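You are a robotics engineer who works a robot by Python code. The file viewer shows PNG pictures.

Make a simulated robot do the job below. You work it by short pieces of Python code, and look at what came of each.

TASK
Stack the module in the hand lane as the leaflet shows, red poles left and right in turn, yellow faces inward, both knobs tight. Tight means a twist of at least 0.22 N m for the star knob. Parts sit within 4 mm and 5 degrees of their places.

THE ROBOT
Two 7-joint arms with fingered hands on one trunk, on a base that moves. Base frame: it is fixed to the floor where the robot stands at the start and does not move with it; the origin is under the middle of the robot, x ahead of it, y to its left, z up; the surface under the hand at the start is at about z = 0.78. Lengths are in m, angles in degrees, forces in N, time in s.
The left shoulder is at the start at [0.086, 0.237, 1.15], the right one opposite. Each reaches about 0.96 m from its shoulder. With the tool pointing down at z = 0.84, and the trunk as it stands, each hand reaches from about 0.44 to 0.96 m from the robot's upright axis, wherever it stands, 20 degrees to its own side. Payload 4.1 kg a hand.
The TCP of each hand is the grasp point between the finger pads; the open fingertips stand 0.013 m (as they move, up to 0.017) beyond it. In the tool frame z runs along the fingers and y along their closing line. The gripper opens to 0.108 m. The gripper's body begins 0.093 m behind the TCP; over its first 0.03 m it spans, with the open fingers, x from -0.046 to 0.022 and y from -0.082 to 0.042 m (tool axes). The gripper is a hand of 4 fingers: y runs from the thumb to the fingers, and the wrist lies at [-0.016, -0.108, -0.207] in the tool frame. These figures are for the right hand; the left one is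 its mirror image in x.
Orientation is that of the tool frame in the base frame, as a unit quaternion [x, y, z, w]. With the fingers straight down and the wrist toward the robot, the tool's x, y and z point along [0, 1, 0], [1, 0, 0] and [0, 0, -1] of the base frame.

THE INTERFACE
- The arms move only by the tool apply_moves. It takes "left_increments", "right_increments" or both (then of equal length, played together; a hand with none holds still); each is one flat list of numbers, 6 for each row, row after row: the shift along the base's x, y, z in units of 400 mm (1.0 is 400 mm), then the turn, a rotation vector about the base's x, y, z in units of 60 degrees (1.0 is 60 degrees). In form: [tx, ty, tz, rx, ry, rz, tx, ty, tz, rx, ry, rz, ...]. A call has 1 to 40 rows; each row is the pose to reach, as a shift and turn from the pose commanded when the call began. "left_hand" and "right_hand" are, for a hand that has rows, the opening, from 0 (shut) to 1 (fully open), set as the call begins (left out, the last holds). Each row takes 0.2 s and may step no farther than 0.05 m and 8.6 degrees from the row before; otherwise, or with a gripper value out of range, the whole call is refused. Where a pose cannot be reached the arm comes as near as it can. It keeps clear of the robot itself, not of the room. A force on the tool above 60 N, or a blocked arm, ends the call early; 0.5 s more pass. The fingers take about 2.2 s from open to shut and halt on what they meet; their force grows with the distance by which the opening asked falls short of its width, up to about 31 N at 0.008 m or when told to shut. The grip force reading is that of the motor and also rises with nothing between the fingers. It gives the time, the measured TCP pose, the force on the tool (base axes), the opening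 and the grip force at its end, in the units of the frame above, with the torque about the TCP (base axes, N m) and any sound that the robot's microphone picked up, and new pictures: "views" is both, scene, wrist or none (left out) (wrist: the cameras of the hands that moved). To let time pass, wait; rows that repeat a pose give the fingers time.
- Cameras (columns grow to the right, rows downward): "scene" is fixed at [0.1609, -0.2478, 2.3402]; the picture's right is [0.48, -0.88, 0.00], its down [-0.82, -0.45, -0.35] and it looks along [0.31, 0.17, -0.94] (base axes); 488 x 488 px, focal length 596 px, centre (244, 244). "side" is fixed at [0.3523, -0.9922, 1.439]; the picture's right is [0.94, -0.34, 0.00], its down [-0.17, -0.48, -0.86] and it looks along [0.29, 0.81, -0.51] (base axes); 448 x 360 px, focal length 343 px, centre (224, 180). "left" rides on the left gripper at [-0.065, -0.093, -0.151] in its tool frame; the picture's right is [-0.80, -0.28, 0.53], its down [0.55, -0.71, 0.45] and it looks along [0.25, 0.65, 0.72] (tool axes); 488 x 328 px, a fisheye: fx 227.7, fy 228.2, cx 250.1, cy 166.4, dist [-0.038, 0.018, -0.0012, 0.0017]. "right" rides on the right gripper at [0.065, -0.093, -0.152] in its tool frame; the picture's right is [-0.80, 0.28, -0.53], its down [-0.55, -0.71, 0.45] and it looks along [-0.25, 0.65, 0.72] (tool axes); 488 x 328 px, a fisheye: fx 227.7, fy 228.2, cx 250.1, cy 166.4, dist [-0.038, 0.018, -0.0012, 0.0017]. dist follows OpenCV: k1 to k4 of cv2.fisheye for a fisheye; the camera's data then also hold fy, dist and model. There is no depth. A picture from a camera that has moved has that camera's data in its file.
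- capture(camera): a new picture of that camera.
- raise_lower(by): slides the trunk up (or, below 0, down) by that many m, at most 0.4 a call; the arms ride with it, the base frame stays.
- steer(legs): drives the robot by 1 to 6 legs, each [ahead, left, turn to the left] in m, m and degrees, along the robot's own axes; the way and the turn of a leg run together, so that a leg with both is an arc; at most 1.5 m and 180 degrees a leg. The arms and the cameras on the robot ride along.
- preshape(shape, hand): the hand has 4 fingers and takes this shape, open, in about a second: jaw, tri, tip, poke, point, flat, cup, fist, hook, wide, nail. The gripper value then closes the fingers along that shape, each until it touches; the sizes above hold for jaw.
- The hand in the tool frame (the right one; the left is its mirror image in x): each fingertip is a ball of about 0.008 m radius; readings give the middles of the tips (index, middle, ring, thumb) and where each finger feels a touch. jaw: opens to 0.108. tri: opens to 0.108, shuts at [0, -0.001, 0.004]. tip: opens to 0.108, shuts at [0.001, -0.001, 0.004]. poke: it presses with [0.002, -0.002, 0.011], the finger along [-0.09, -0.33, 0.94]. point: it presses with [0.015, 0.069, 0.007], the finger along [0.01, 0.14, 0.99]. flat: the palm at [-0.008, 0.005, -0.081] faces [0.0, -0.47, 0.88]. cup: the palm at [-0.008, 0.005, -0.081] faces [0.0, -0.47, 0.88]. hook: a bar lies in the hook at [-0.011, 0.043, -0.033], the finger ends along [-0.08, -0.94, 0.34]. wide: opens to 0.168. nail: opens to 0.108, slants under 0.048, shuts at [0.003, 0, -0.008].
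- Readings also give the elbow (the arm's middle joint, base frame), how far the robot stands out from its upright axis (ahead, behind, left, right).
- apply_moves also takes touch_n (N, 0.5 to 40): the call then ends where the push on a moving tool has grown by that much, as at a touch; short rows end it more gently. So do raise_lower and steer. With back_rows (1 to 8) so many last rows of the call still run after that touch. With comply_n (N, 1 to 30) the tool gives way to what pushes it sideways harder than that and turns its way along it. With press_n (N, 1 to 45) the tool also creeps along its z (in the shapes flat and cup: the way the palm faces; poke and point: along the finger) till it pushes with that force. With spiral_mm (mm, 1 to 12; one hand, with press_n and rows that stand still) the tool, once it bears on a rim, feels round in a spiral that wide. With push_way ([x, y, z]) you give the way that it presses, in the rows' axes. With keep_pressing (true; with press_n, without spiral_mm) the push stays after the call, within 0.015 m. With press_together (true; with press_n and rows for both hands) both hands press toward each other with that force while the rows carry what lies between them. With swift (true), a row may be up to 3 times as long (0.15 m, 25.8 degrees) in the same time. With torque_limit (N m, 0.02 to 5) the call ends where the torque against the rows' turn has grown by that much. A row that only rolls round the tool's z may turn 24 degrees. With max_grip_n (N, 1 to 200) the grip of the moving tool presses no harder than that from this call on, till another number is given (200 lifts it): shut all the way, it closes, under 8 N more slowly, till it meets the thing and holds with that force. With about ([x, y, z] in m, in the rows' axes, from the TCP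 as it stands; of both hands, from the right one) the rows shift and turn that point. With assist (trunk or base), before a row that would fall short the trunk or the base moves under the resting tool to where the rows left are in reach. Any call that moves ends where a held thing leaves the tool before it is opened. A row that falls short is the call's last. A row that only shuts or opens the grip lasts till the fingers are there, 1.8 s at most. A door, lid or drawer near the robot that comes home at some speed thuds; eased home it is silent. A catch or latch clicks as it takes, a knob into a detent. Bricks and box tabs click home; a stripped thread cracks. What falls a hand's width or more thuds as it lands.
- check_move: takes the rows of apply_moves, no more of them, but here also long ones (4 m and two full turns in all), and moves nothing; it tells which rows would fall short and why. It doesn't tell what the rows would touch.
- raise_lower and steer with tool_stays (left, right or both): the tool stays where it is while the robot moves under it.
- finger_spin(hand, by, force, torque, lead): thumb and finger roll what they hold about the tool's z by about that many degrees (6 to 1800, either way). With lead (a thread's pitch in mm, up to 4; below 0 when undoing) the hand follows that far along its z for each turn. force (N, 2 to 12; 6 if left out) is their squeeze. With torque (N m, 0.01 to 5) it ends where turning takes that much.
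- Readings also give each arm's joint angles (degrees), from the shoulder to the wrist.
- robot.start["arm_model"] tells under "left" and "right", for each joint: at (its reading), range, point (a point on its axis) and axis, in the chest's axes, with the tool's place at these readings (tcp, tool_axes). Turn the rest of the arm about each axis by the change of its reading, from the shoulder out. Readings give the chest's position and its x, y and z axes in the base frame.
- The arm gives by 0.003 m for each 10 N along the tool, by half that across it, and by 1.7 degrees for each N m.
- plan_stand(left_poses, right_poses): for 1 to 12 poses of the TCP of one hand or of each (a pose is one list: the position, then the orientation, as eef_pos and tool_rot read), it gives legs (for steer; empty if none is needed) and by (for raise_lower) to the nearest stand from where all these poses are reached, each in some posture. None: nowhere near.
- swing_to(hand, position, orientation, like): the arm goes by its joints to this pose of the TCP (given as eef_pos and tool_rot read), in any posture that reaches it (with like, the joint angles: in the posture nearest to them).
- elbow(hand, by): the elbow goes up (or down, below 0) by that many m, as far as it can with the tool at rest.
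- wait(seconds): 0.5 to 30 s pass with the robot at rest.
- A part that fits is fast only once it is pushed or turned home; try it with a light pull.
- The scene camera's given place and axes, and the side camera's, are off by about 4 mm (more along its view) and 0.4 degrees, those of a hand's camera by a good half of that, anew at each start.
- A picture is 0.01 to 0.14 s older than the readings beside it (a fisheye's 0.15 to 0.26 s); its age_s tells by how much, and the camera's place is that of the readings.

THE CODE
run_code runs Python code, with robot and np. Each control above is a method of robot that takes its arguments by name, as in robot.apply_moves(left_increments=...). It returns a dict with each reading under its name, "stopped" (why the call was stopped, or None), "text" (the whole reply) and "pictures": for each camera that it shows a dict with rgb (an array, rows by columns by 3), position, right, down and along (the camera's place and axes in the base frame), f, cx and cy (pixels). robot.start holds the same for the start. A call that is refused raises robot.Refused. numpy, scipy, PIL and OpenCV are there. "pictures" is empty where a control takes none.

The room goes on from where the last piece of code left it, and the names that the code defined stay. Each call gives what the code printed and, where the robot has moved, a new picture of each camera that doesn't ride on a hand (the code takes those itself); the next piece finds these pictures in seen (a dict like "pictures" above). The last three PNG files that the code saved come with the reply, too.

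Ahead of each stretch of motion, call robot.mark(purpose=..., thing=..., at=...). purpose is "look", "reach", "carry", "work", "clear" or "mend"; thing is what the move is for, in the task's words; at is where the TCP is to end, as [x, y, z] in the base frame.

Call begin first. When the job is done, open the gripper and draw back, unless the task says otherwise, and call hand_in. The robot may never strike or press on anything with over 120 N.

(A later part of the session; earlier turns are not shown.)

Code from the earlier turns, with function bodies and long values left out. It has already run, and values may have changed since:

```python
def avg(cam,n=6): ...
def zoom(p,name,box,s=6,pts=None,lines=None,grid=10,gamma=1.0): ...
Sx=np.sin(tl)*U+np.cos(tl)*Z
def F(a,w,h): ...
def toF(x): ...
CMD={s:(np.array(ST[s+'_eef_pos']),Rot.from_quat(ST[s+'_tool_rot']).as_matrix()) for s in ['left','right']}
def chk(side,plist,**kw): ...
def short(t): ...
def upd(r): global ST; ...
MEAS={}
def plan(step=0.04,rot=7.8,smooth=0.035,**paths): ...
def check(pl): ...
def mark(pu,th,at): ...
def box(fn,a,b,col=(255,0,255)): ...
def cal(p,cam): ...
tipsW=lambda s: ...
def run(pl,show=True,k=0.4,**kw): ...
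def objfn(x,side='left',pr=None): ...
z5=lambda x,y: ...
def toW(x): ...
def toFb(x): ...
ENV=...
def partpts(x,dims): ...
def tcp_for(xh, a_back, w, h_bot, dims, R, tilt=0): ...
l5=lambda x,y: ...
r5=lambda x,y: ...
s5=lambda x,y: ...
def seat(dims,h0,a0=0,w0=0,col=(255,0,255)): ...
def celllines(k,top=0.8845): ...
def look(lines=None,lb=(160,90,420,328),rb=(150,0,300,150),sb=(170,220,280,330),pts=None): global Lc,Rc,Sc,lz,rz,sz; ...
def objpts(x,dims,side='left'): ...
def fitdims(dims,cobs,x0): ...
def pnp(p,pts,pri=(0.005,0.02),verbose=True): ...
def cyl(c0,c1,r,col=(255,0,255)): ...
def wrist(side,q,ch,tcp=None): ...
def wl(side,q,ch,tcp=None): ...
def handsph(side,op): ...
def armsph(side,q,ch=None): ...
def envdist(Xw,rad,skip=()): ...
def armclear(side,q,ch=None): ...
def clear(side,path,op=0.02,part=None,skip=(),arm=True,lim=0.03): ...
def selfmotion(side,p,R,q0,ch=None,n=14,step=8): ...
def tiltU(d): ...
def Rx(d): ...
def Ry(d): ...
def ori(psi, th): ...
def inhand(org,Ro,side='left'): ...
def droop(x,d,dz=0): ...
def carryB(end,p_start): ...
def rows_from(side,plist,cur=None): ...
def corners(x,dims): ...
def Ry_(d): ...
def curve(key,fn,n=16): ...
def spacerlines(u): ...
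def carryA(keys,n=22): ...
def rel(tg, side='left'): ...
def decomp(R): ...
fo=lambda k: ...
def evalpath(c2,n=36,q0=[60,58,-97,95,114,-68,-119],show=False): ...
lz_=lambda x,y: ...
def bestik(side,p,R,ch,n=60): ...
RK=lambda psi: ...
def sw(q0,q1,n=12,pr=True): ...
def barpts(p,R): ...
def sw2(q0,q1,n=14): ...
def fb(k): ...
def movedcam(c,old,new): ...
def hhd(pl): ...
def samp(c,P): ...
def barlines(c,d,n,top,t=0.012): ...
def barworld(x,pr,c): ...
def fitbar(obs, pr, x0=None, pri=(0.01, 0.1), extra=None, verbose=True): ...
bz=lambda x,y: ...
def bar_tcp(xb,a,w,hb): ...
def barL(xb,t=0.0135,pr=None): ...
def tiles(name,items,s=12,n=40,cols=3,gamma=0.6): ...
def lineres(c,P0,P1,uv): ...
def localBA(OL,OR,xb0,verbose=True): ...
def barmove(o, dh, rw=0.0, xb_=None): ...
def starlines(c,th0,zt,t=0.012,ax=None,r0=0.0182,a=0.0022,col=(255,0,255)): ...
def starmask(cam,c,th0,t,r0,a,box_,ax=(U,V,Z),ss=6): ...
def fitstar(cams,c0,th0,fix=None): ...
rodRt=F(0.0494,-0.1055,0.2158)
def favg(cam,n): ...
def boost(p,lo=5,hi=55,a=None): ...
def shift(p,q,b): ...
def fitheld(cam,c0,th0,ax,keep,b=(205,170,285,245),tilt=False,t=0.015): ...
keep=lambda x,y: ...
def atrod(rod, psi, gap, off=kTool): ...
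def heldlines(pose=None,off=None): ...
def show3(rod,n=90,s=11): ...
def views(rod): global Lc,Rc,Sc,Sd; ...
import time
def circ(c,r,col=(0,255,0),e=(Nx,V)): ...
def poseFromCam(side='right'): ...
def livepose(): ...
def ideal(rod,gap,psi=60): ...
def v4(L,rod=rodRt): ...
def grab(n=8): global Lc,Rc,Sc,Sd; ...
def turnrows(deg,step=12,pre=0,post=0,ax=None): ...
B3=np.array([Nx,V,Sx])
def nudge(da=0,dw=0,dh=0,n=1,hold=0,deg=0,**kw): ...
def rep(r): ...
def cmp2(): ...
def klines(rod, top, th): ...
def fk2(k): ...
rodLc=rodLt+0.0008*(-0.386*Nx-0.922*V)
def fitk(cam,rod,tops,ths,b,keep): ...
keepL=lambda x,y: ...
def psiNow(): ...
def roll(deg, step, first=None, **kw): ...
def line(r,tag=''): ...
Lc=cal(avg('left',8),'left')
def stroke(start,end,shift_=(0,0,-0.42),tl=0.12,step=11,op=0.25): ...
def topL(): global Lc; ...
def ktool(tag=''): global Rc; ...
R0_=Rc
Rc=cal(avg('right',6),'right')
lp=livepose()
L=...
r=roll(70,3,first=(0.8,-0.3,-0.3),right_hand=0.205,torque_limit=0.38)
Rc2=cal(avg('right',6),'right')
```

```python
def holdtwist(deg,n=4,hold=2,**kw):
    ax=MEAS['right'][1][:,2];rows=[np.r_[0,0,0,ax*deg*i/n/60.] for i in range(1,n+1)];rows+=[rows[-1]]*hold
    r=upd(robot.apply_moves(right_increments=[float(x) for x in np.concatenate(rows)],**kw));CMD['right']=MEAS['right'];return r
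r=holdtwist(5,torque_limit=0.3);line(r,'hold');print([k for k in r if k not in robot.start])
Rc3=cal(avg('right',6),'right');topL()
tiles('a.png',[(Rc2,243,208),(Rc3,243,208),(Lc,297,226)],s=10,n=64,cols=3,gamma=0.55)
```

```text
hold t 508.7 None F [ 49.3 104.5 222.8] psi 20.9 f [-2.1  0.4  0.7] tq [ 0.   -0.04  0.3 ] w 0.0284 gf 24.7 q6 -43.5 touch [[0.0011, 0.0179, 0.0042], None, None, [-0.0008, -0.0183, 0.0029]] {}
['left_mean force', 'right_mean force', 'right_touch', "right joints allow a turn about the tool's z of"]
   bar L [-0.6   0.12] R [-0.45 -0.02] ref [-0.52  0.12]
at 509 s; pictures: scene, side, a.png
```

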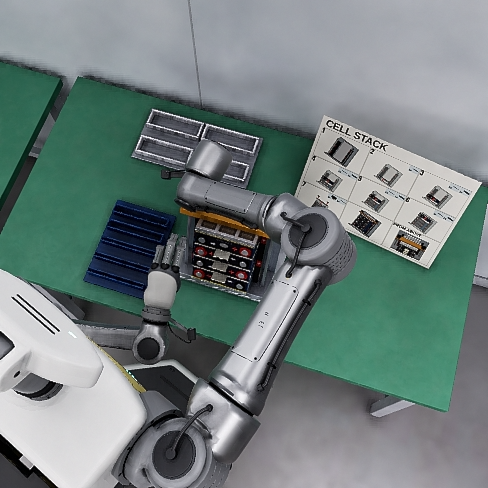

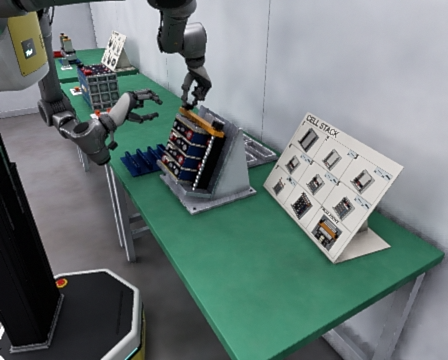

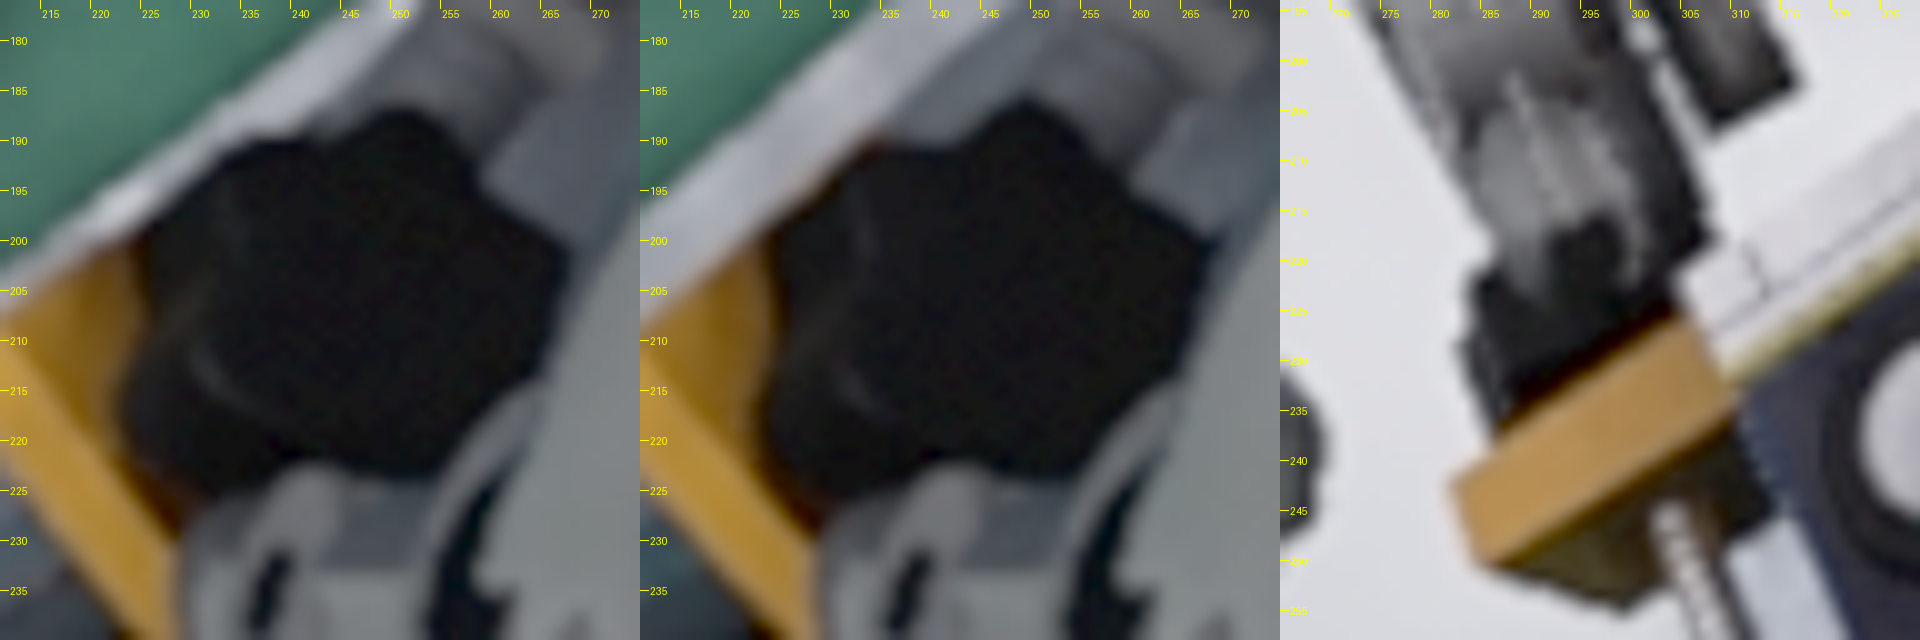

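```python
def tqavg(n=3):
    T=[]
    for i in range(n):
        r=upd(robot.wait(seconds=0.5));T.append(B3@r['right_ft_torque'])
    print(np.round(T,3).tolist(),'f',(B3@r['right_mean force']).round(1));return np.mean(T,0)[2]
print(tqavg(3))
```

```text
[[-0.024, -0.022, 0.352], [-0.014, -0.016, 0.425], [-0.016, -0.006, 0.426]] f [-1.8  1.   0.6]
0.40084175771561165
at 510 s; pictures: scene, side
```

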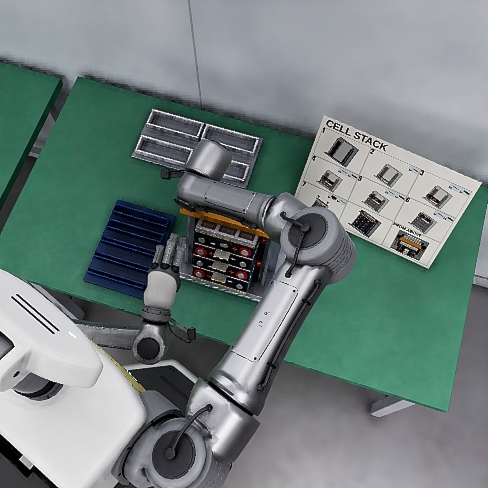

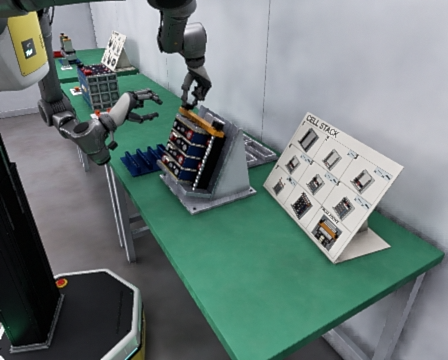

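```python
ENV['knobL']=('F',(0.029,0.085,0.2055),(0.069,0.126,0.228))
r=upd(robot.apply_moves(right_increments=[0.0]*6,right_hand=0.48));line(r,'open');CMD['right']=MEAS['right']
f0=toF(MEAS['right'][0]);ps=psiNow()
def fk3(k): return F(*k[:3]),RK(k[3])
keys=[[f0[0],f0[1],f0[2],ps],[f0[0]+0.001,f0[1]-0.002,0.255,ps+2],[0.056,0.06,0.275,ps+14],[0.056,-0.06,0.275,60],[0.0505,-0.103,0.255,69],[0.0500,-0.1052,0.2238,70]]
path=curve(keys,fk3,20)
print(clear('right',path,0.052,lim=0.03))
pl=plan(right=path,step=0.028,smooth=0.008);print(len(pl['right']),check(pl))
print([toF(p).round(3).tolist() for p,R in pl['right']])
```

```text
open t 511.8 None F [ 49.6 104.9 223. ] psi 20.2 f [-0.8  0.7  0.2] tq [-0.02  0.04  0.01] w 0.0547 gf 0.0 q6 -43.8 touch None {}
{'hand-back': (9.2, 0.0), 'hand-white': (24.0, 1.0), 'hand-gL': (24.6, 0.0), 'hand-gR': (20.9, 1.0), 'hand-rodL': (20.9, 0.0), 'hand-rodR': (21.1, 1.0), 'hand-stack': (19.8, 1.0), 'hand-gusL3': (7.1, 0.01), 'hand-barS': (6.3, 1.0), 'hand-knobR': (0.3, 1.0), 'hand-knobL': (0.1, 0.03), 'q_end': [75.0, 33.0, -76.0, 76.0, 118.0, -70.0, -35.0], 'minmargin': 39}
12 every row is in reach
[[0.05, 0.105, 0.233], [0.051, 0.102, 0.253], [0.054, 0.083, 0.27], [0.056, 0.056, 0.275], [0.056, 0.028, 0.275], [0.056, 0.0, 0.275], [0.056, -0.027, 0.275], [0.056, -0.055, 0.275], [0.054, -0.082, 0.271], [0.051, -0.102, 0.254], [0.05, -0.105, 0.233], [0.05, -0.105, 0.224]]
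at 512 s; pictures: scene, side
```

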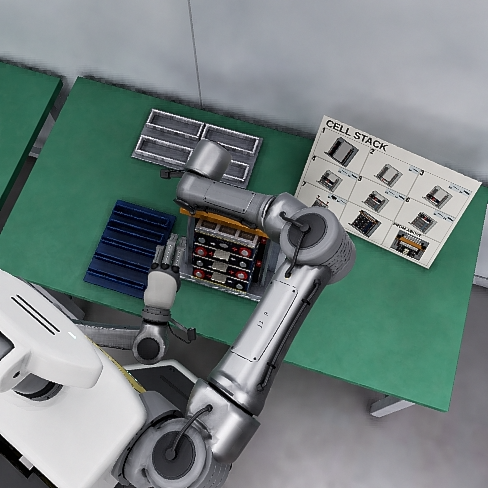

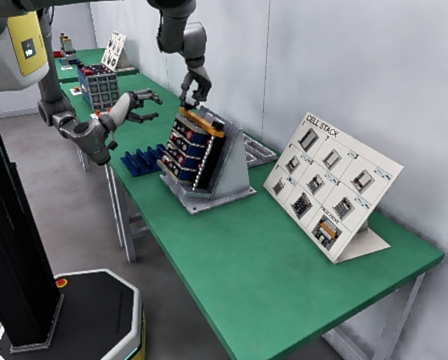

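```python
keys=[[f0[0],f0[1],f0[2],ps],[f0[0]+0.001,f0[1]-0.001,0.255,ps+2],[0.056,0.06,0.277,ps+14],[0.056,-0.06,0.277,60],[0.0503,-0.1045,0.255,69],[0.0500,-0.1052,0.2238,70]]
path=curve(keys,fk3,20)
pl=plan(right=path,step=0.022,smooth=0.006);print(len(pl['right']))
mark('reach','first star knob',path[-1][0])
r=run(pl,k=0);line(r)
time.sleep(0.5);Rc=cal(avg('right',6),'right');lp=livepose();print(toF(lp[0]))
L=starlines(lp[0]+lp[1]@np.array([-0.001,0,toF(lp[0])[2]-0.2272]),0,0,t=0.015,ax=(lp[1][:,0],-lp[1][:,1],-lp[1][:,2]),r0=0.0174,a=0.0015)
topL();Sd=cal(avg('side',8),'side')
tiles('a.png',[(Rc,243,208,dict(lines=L)),(Lc,420,122),(Lc,297,226,dict(lines=klines(rodLc,0.2265,44)))],s=10,n=64,cols=3,gamma=0.55)
```

```text
15
t 515.9 stopped None base [0.0745, 0.0691, -10.0] chest [0.0789, 0.0694, 1.3928]
  right uvz [ 0.6383 -0.1879  1.0565] F [ 0.0501 -0.105   0.2251] force [-1.0, -0.1, -0.3] tq [-0.03, 0.0, 0.0] w 0.0545 gf 0.0 q [75.9, 33.6, -77.3, 77.0, 119.0, -69.0, -34.3]
  extra {"right joints allow a turn about the tool's z of": [200.0, -50.0]}
  err right [0.4 0.3 1.2] [-0.01  0.11 -0.07]
 t 515.9 None F [  50.1 -105.   225.1] psi 69.9 f [ 0.8  0.1 -0.7] tq [ 0.03  0.01 -0.01] w 0.0545 gf 0.0 q6 -69.0 touch None {}
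[ 0.0495 -0.1042  0.225 ]
   bar L [-0.72  0.76] R [-0.97  0.71] ref [-0.99  0.69]
at 516 s; pictures: scene, side, a.png
```

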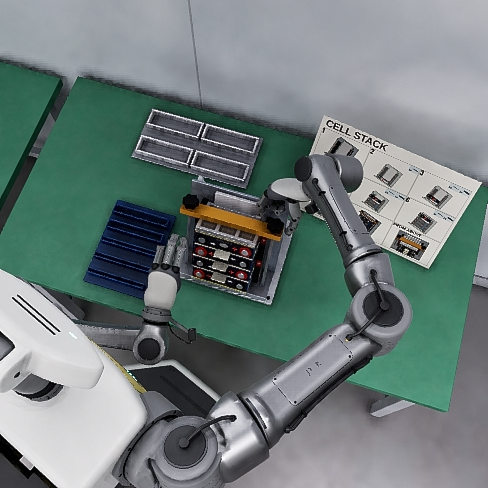

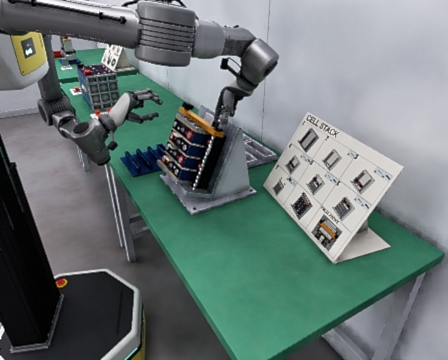

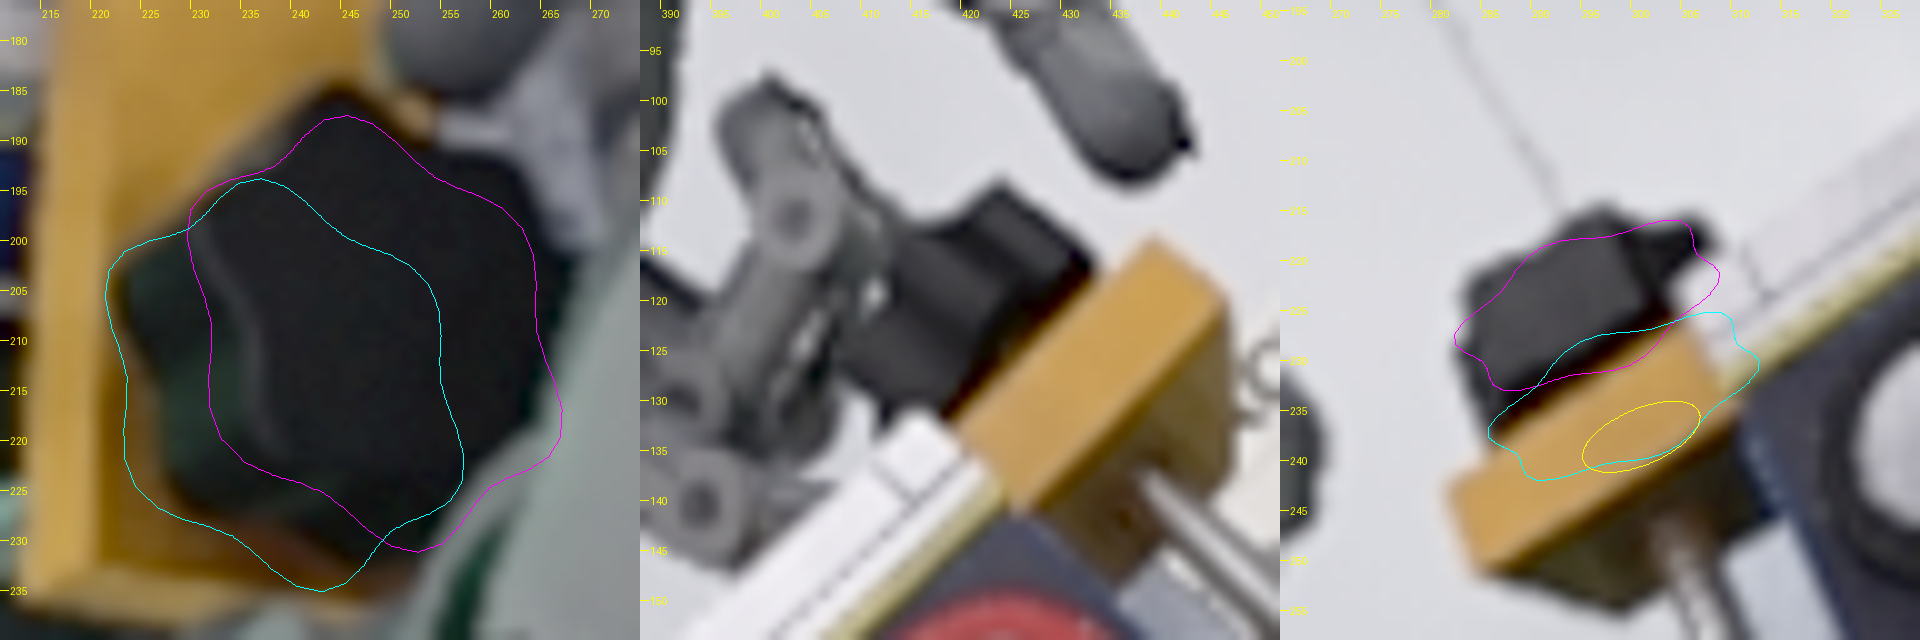

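```python
mark('work','first star knob',MEAS['right'][0])
R0_=Rc
r=roll(120,7,first=(-1.0,1.2,-1.0),right_hand=0.205,torque_limit=0.36);line(r,'turn');topL()
Rc2=cal(avg('right',6),'right')
tiles('a.png',[(R0_,243,208),(Rc2,243,208),(Lc,420,122)],s=10,n=64,cols=3,gamma=0.55)
```

```text
turn t 522.3 stopped in row 19 (right hand): the torque grew by the amount asked; the commanded pose is now the measured one F [ 39.  -90.9 221.6] psi -49.2 f [-13.    8.2   4. ] tq [-0.06 -0.06  0.08] w 0.0223 gf 21.6 q6 -78.5 touch [[-0.0014, 0.0115, 0.0038], None, None, [-0.0033, -0.0078, 0.0001]] {}
   bar L [-0.19 -0.34] R [ 0.89 -1.19] ref [ 0.37 -0.15]
at 522 s; pictures: scene, side, a.png
```

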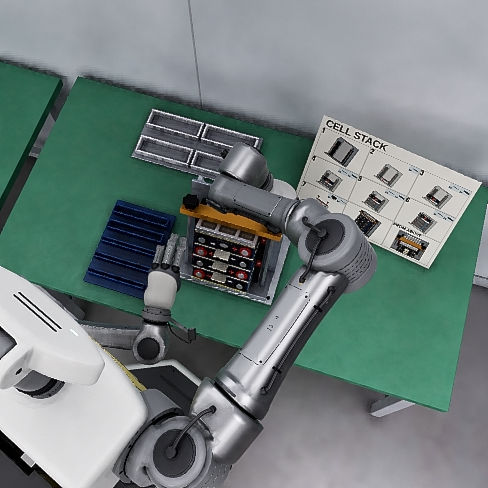

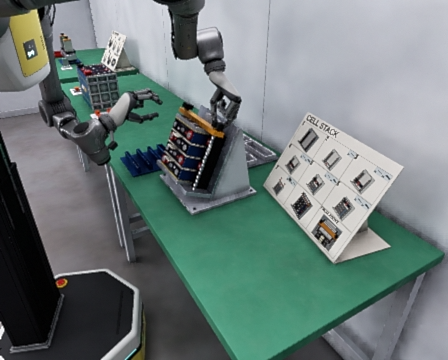

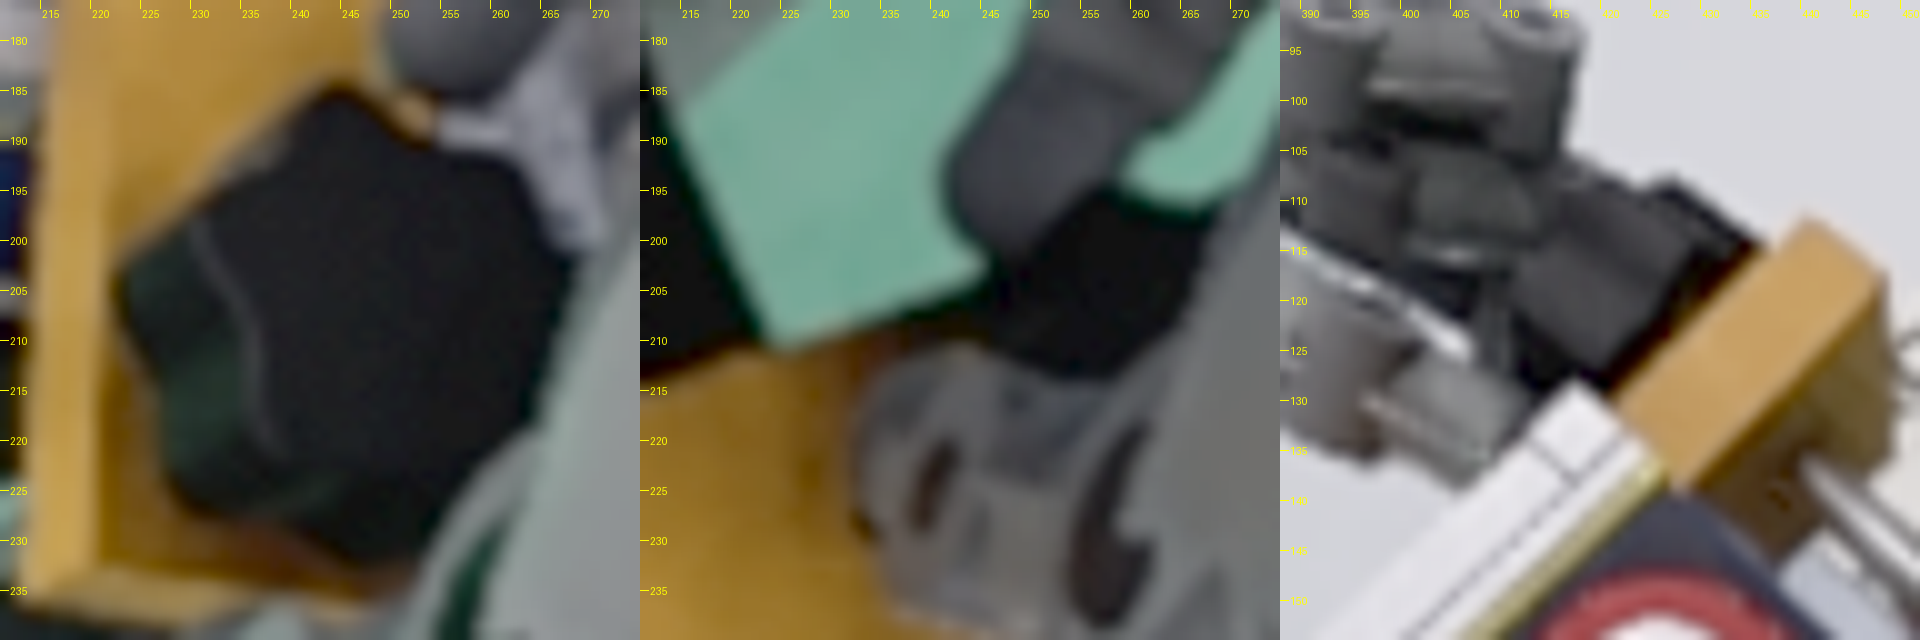

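```python
print(r['text'])
grab(8)
zoom(Rc,'a.png',(120,60,400,328),4,gamma=0.6,grid=20,pts=[rodRt])
zoom(Sd,'b.png',(170,70,260,160),11,gamma=0.7,lines=klines(rodRt,0.2270,10)+box(F,(0.031,-0.126,0.192),(0.067,0.126,0.2055),(0,255,0)))
zoom(Lc,'c.png',(260,60,488,300),4.5,gamma=0.6,grid=20,lines=klines(rodRt,0.2270,10))
```

```text
time_s: 522.3
left_eef_pos: [0.5072, 0.1073, 1.0668]
left_tool_rot: [0.481, 0.637, 0.502, 0.334]
left_ft_force: [0.1, 0.0, -0.2]
left_ft_torque: [0.01, 0.02, 0.02]
left_gripper_width: 0.0275
left_grip_force: 0.1
left_shape: tri
left_fingertips: [[-0.0088, 0.0207, 0.0038], [0.0095, 0.0206, 0.0035], [0.0275, -0.0081, -0.0598], [0.0016, -0.0223, 0.0028]]
left_joint angles: [-6.0, 14.4, -58.2, 102.2, -109.0, -85.8, 91.6]
left_elbow: [0.1707, 0.3684, 1.0138]
right_eef_pos: [0.6681, -0.0483, 1.0487]
right_tool_rot: [0.881, 0.426, -0.197, -0.058]
right_ft_force: [11.7, 10.6, -1.8]
right_ft_torque: [0.1, -0.04, 0.05]
right_gripper_width: 0.0223
right_grip_force: 21.6
right_shape: tip
right_fingertips: [[0.0022, 0.0155, 0.003], [-0.0095, -0.0031, -0.0631], [-0.0267, -0.0051, -0.0709], [0.0018, -0.0132, -0.0002]]
right_touch: [[-0.0014, 0.0115, 0.0038], -, -, [-0.0033, -0.0078, 0.0001]]
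right_joint angles: [97.8, 22.5, -108.6, 95.4, 84.3, -78.5, 115.6]
right_elbow: [0.5031, -0.2325, 1.4543]
right joints allow a turn about the tool's z of: [80.0, -160.0]
trunk travel left (down, up): [-0.895, 0.045]
robot x, y, heading: [0.0745, 0.0692, -9.9]
stands out: [0.683, 0.289, 0.382, 0.309]
chest position: [0.082, 0.0715, 1.3879]
chest axes: [[0.9853, -0.171, -0.0056], [0.171, 0.9853, -0.0018], [0.0058, 0.0008, 1.0]]
stopped in row 19 (right hand): the torque grew by the amount asked; the commanded pose is now the measured one
at 522 s; pictures: a.png, b.png, c.png
```

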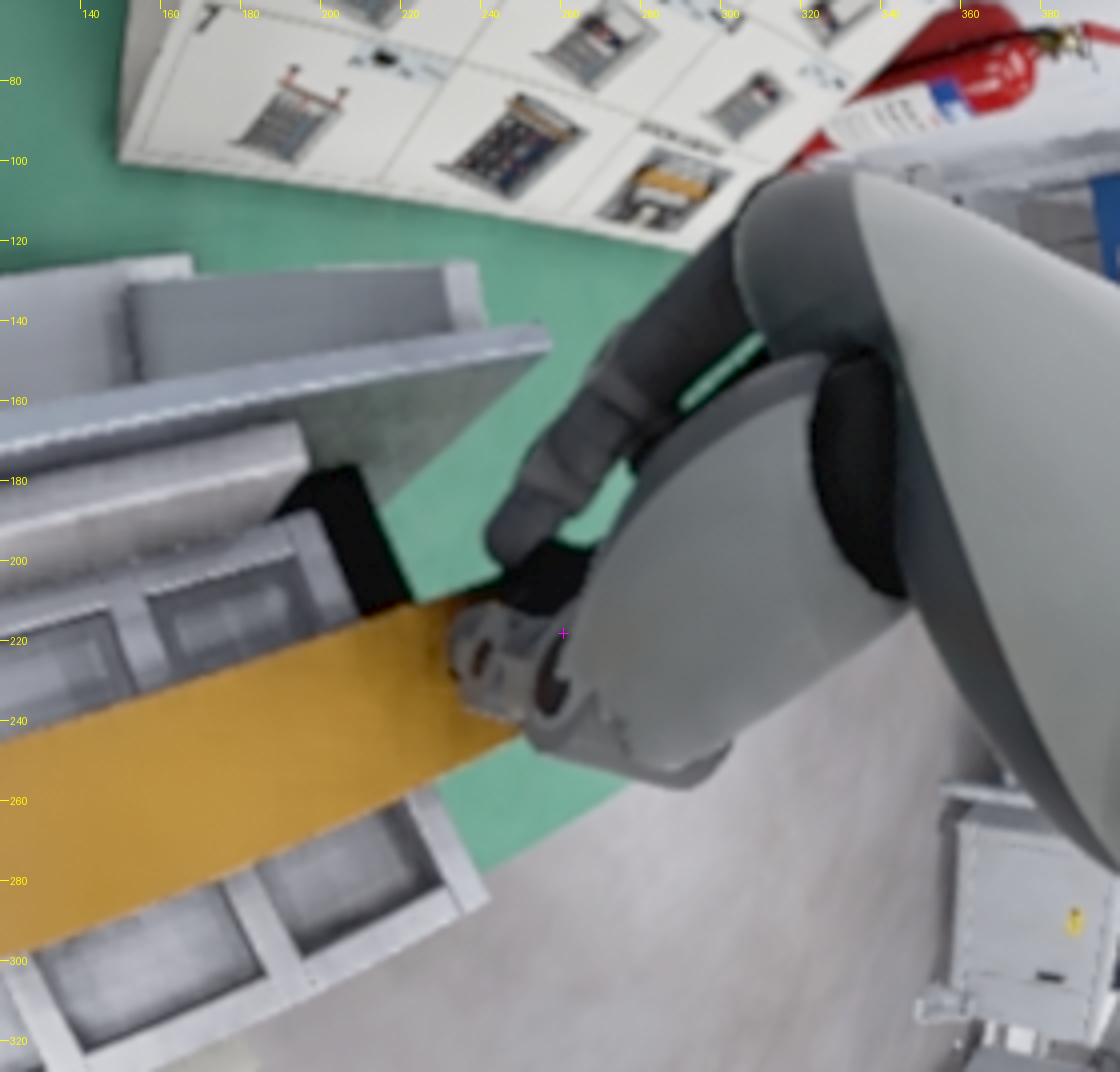

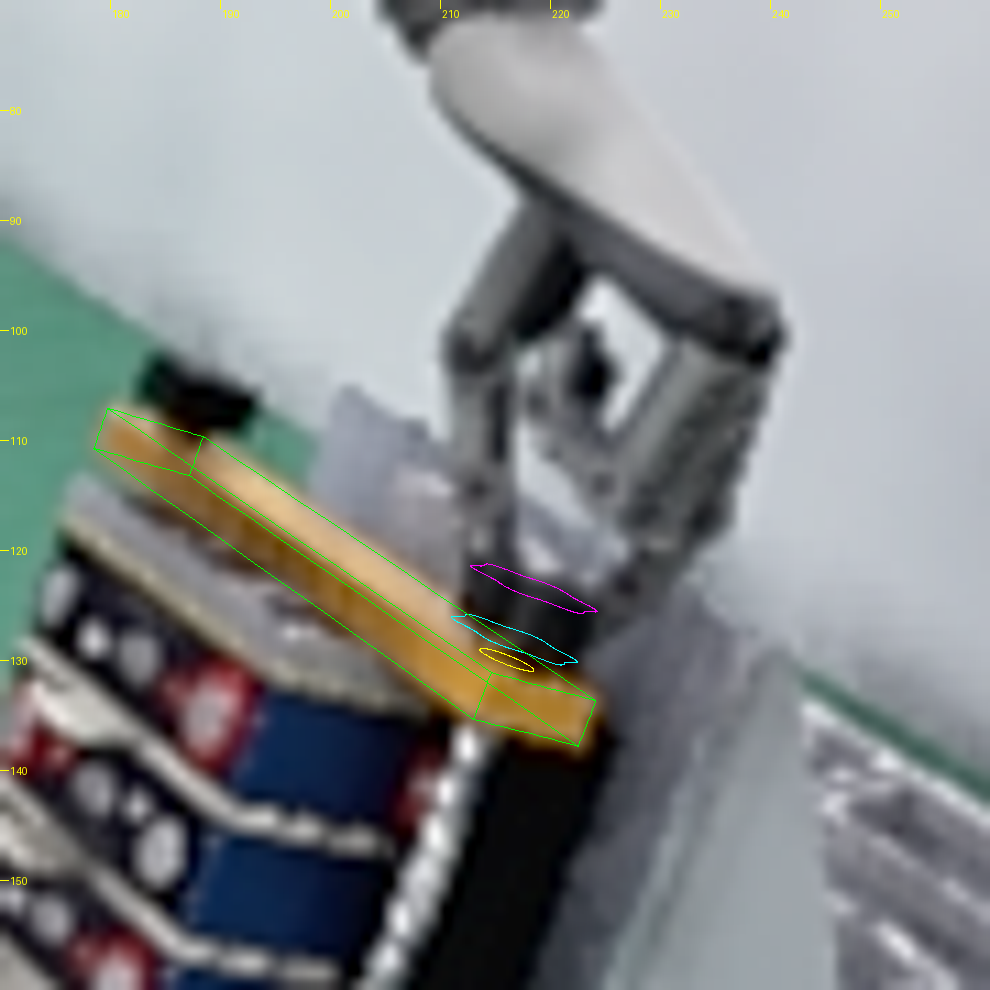

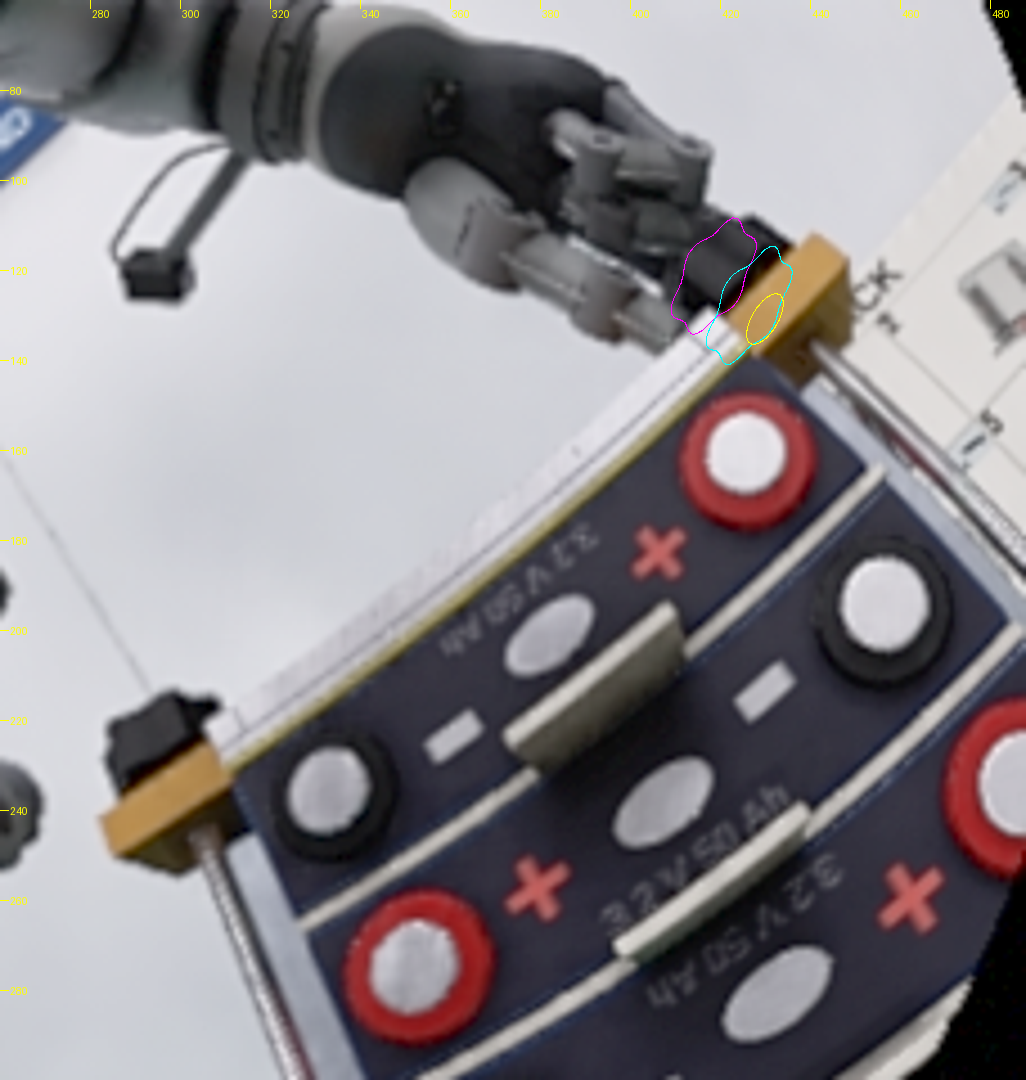

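```python
mark('mend','first star knob',F(0.0495,-0.1045,0.224))
r=upd(robot.apply_moves(right_increments=[0.0]*6,right_hand=0.5));CMD['right']=MEAS['right'];line(r,'open');print(r['chest position'],r['chest axes'])
time.sleep(0.5);grab(8);lp=livepose();print(toF(lp[0]),'knob in tool',lp[1].T@(rodRt-lp[0]))
zoom(Rc,'a.png',(200,150,320,280),8,gamma=0.55,grid=10,lines=klines(rodRt,0.2270,10))
topL()
zoom(Lc,'c.png',(380,80,470,160),10,gamma=0.6,grid=10,lines=klines(rodRt,0.2270,10))
```

```text
open t 525.5 None F [ 36.3 -88.7 223.3] psi -49.3 f [-0.6  0.1 -0.1] tq [-0.04  0.01  0.01] w 0.0549 gf 0.1 q6 -78.9 touch None {}
[0.079, 0.0707, 1.3875] [[0.9854, -0.1702, -0.0031], [0.1702, 0.9854, -0.0003], [0.0031, -0.0002, 1.0]]
[ 0.0357 -0.0874  0.224 ] knob in tool [-0.0223  0.0047  0.0079]
   bar L [-0.06  0.22] R [ 0.15 -0.25] ref [-0.06  0.2 ]
at 525 s; pictures: scene, side, a.png, c.png
```

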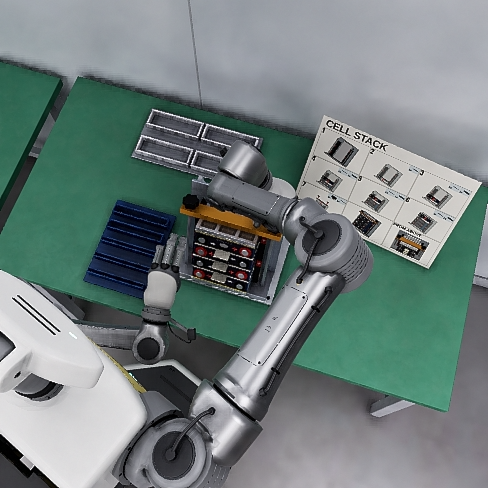

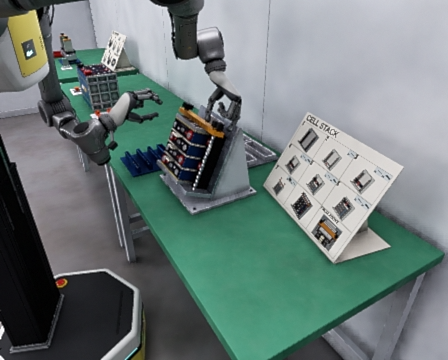

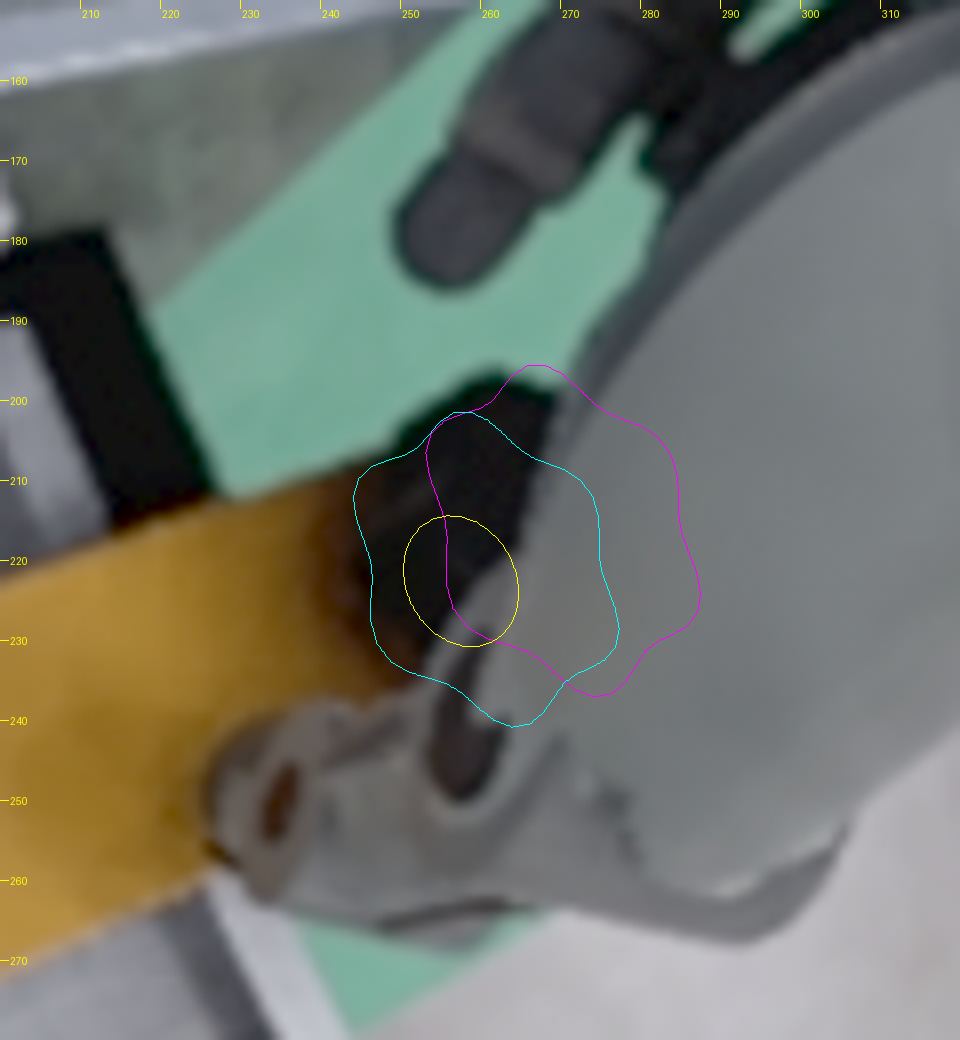

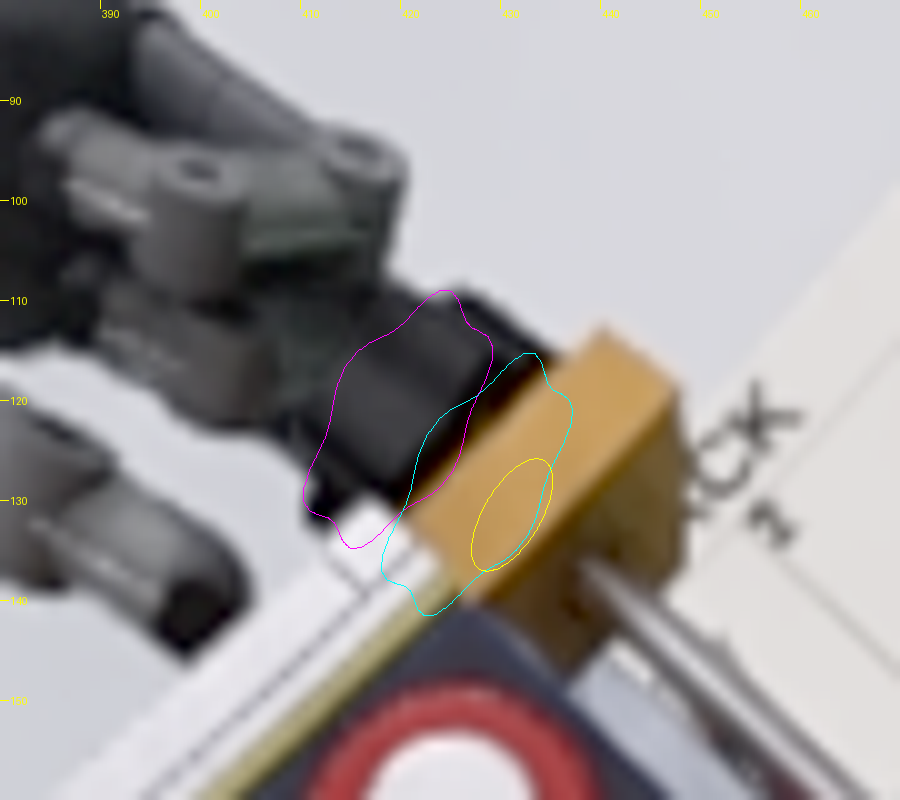

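```python
f1=(toF(lp[0])+toF(MEAS['right'][0]))/2;d=(np.array([0.0496,-0.1050,0.2236])-f1)@B3
print(B3@d)
ax=MEAS['right'][1][:,2];tot=psiNow()-40
rows=[np.r_[d*s/0.4,ax*a_/60.] for s,a_ in ((0.3,0),(0.7,0),(1,-3),(1,-10))]
n=7;rows+=[np.r_[d/0.4,ax*(-10+(tot+10)*i/n)/60.] for i in range(1,n+1)]
r=upd(robot.apply_moves(right_increments=[float(x) for x in np.concatenate(rows)]));CMD['right']=MEAS['right'];line(r,'back');print(r['right_joint angles'],r['chest position'])
def centring(top=0.2270):
    global Rc,lp
    time.sleep(0.6);Rc=cal(avg('right',10),'right');lp=livepose();print('live',toF(lp[0]))
    L=starlines(lp[0]+lp[1]@np.array([-0.0005,0,toF(lp[0])[2]-top]),0,0,t=0.015,ax=(lp[1][:,0],-lp[1][:,1],-lp[1][:,2]),r0=0.0174,a=0.0015)
    c=lp[0]+lp[1]@np.array([-0.0005,0,toF(lp[0])[2]-top])
    zoom(Rc,'a.png',(210,170,280,250),13,gamma=0.5,grid=5,lines=circ(c,0.0188,(255,0,255))+circ(c-Sx*0.015,0.0188,(0,255,255)))
centring()
grab(8)
tiles('b.png',[(Lc,420,122,dict(pts=list(tipsW('right')[[0,3]]))),(Sd,218,122,dict(pts=list(tipsW('right')[[0,3]])))],s=12,n=64,cols=2,gamma=0.55)
```

```text
[ 0.0136 -0.0169 -0.0001]
back t 528.3 None F [  56.3 -112.8  222.7] psi 40.0 f [-1.3  0.2  0. ] tq [ 0.    0.   -0.02] w 0.0561 gf 0.1 q6 -46.4 touch [[0.0006, 0.0292, 0.0043], None, None, None] {}
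[84.9, 41.8, -94.3, 96.5, 103.7, -46.4, 8.0] [0.08, 0.0688, 1.3915]
live [ 0.0548 -0.1126  0.2225]
at 528 s; pictures: scene, side, a.png, b.png
```

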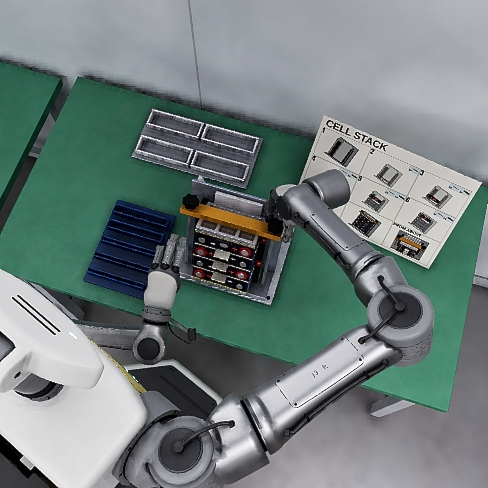

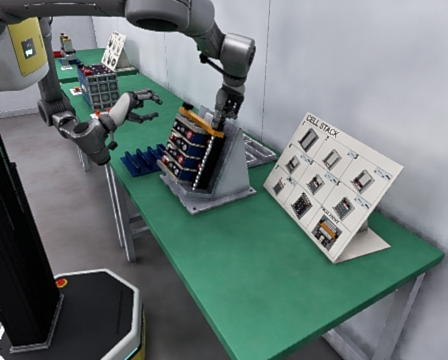

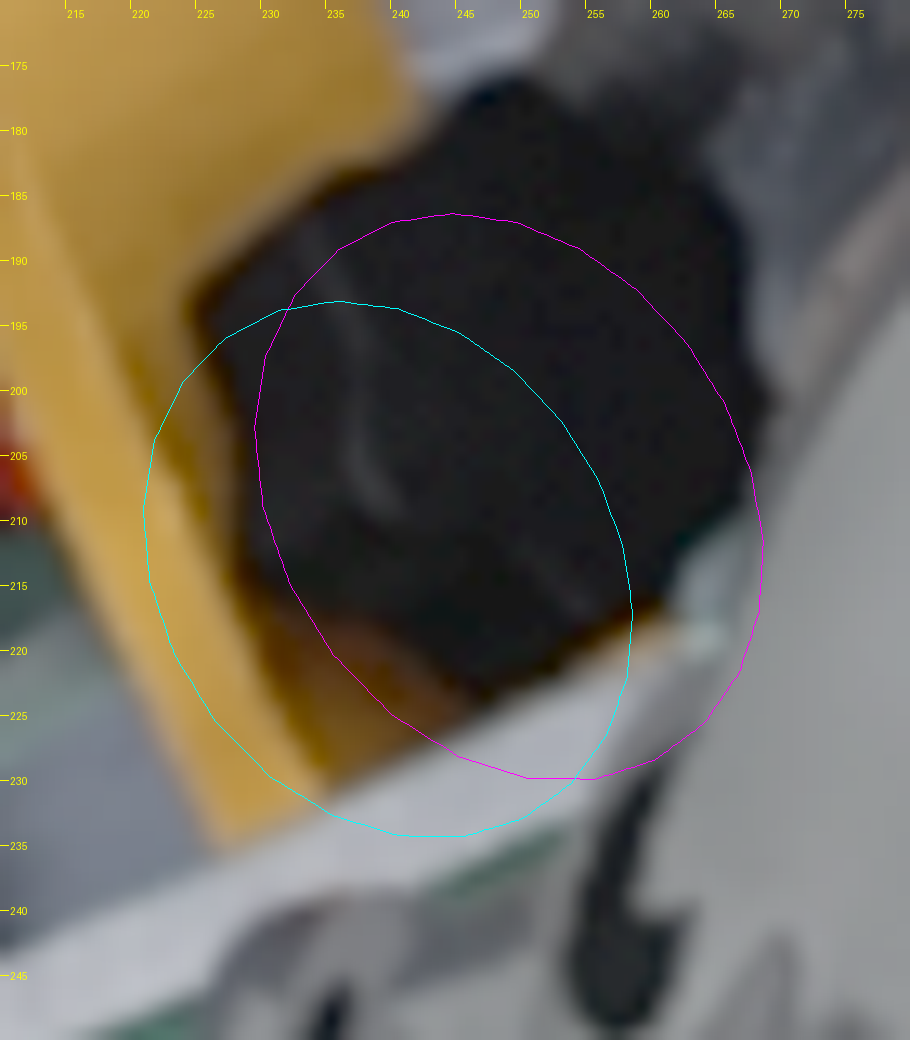

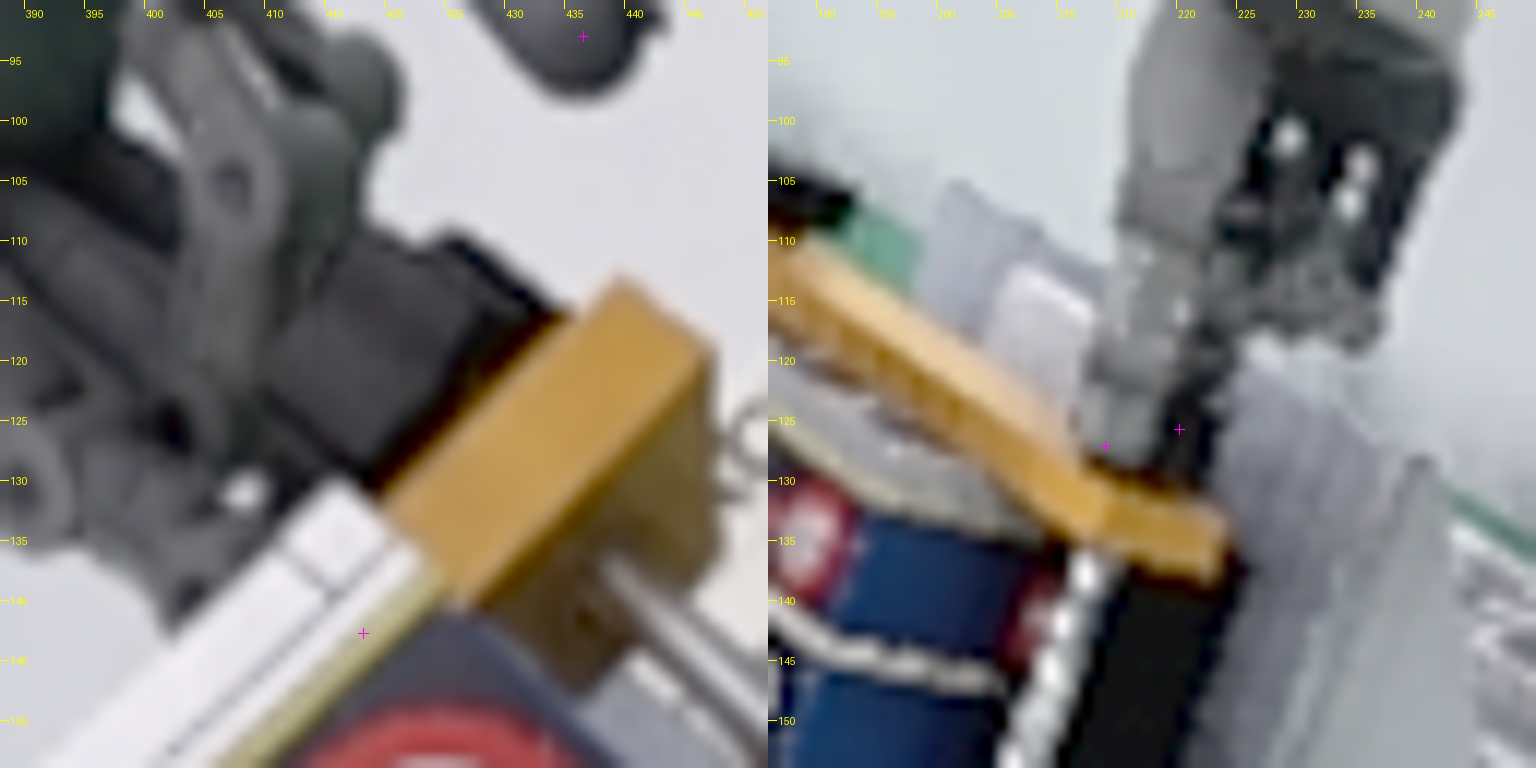

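```python
r=nudge(-6.8,7.2,0.8,n=2)
centring()
p_,R_=MEAS['right']
print(short(chk('right',[(p_,RK(s)) for s in (30,20,10,0,-10,-20,-30,-40,-50)])))
```

```text
t 529.2 stopped None F [ 0.05   -0.1049  0.2234] f(a,w,h) [0.3 0.3 0.5] tq [-0.01  0.01  0.01] w 0.0553 gf 0.1 psi 40.1
  tips [-0.0006, 0.0343, 0.0041] [-0.0025, -0.0353, 0.0032] touch None
   {"right joints allow a turn about the tool's z of": [170.0, -80.0]}
live [ 0.0493 -0.1042  0.2233]
every row is in reach
at 529 s; pictures: scene, side, a.png
```

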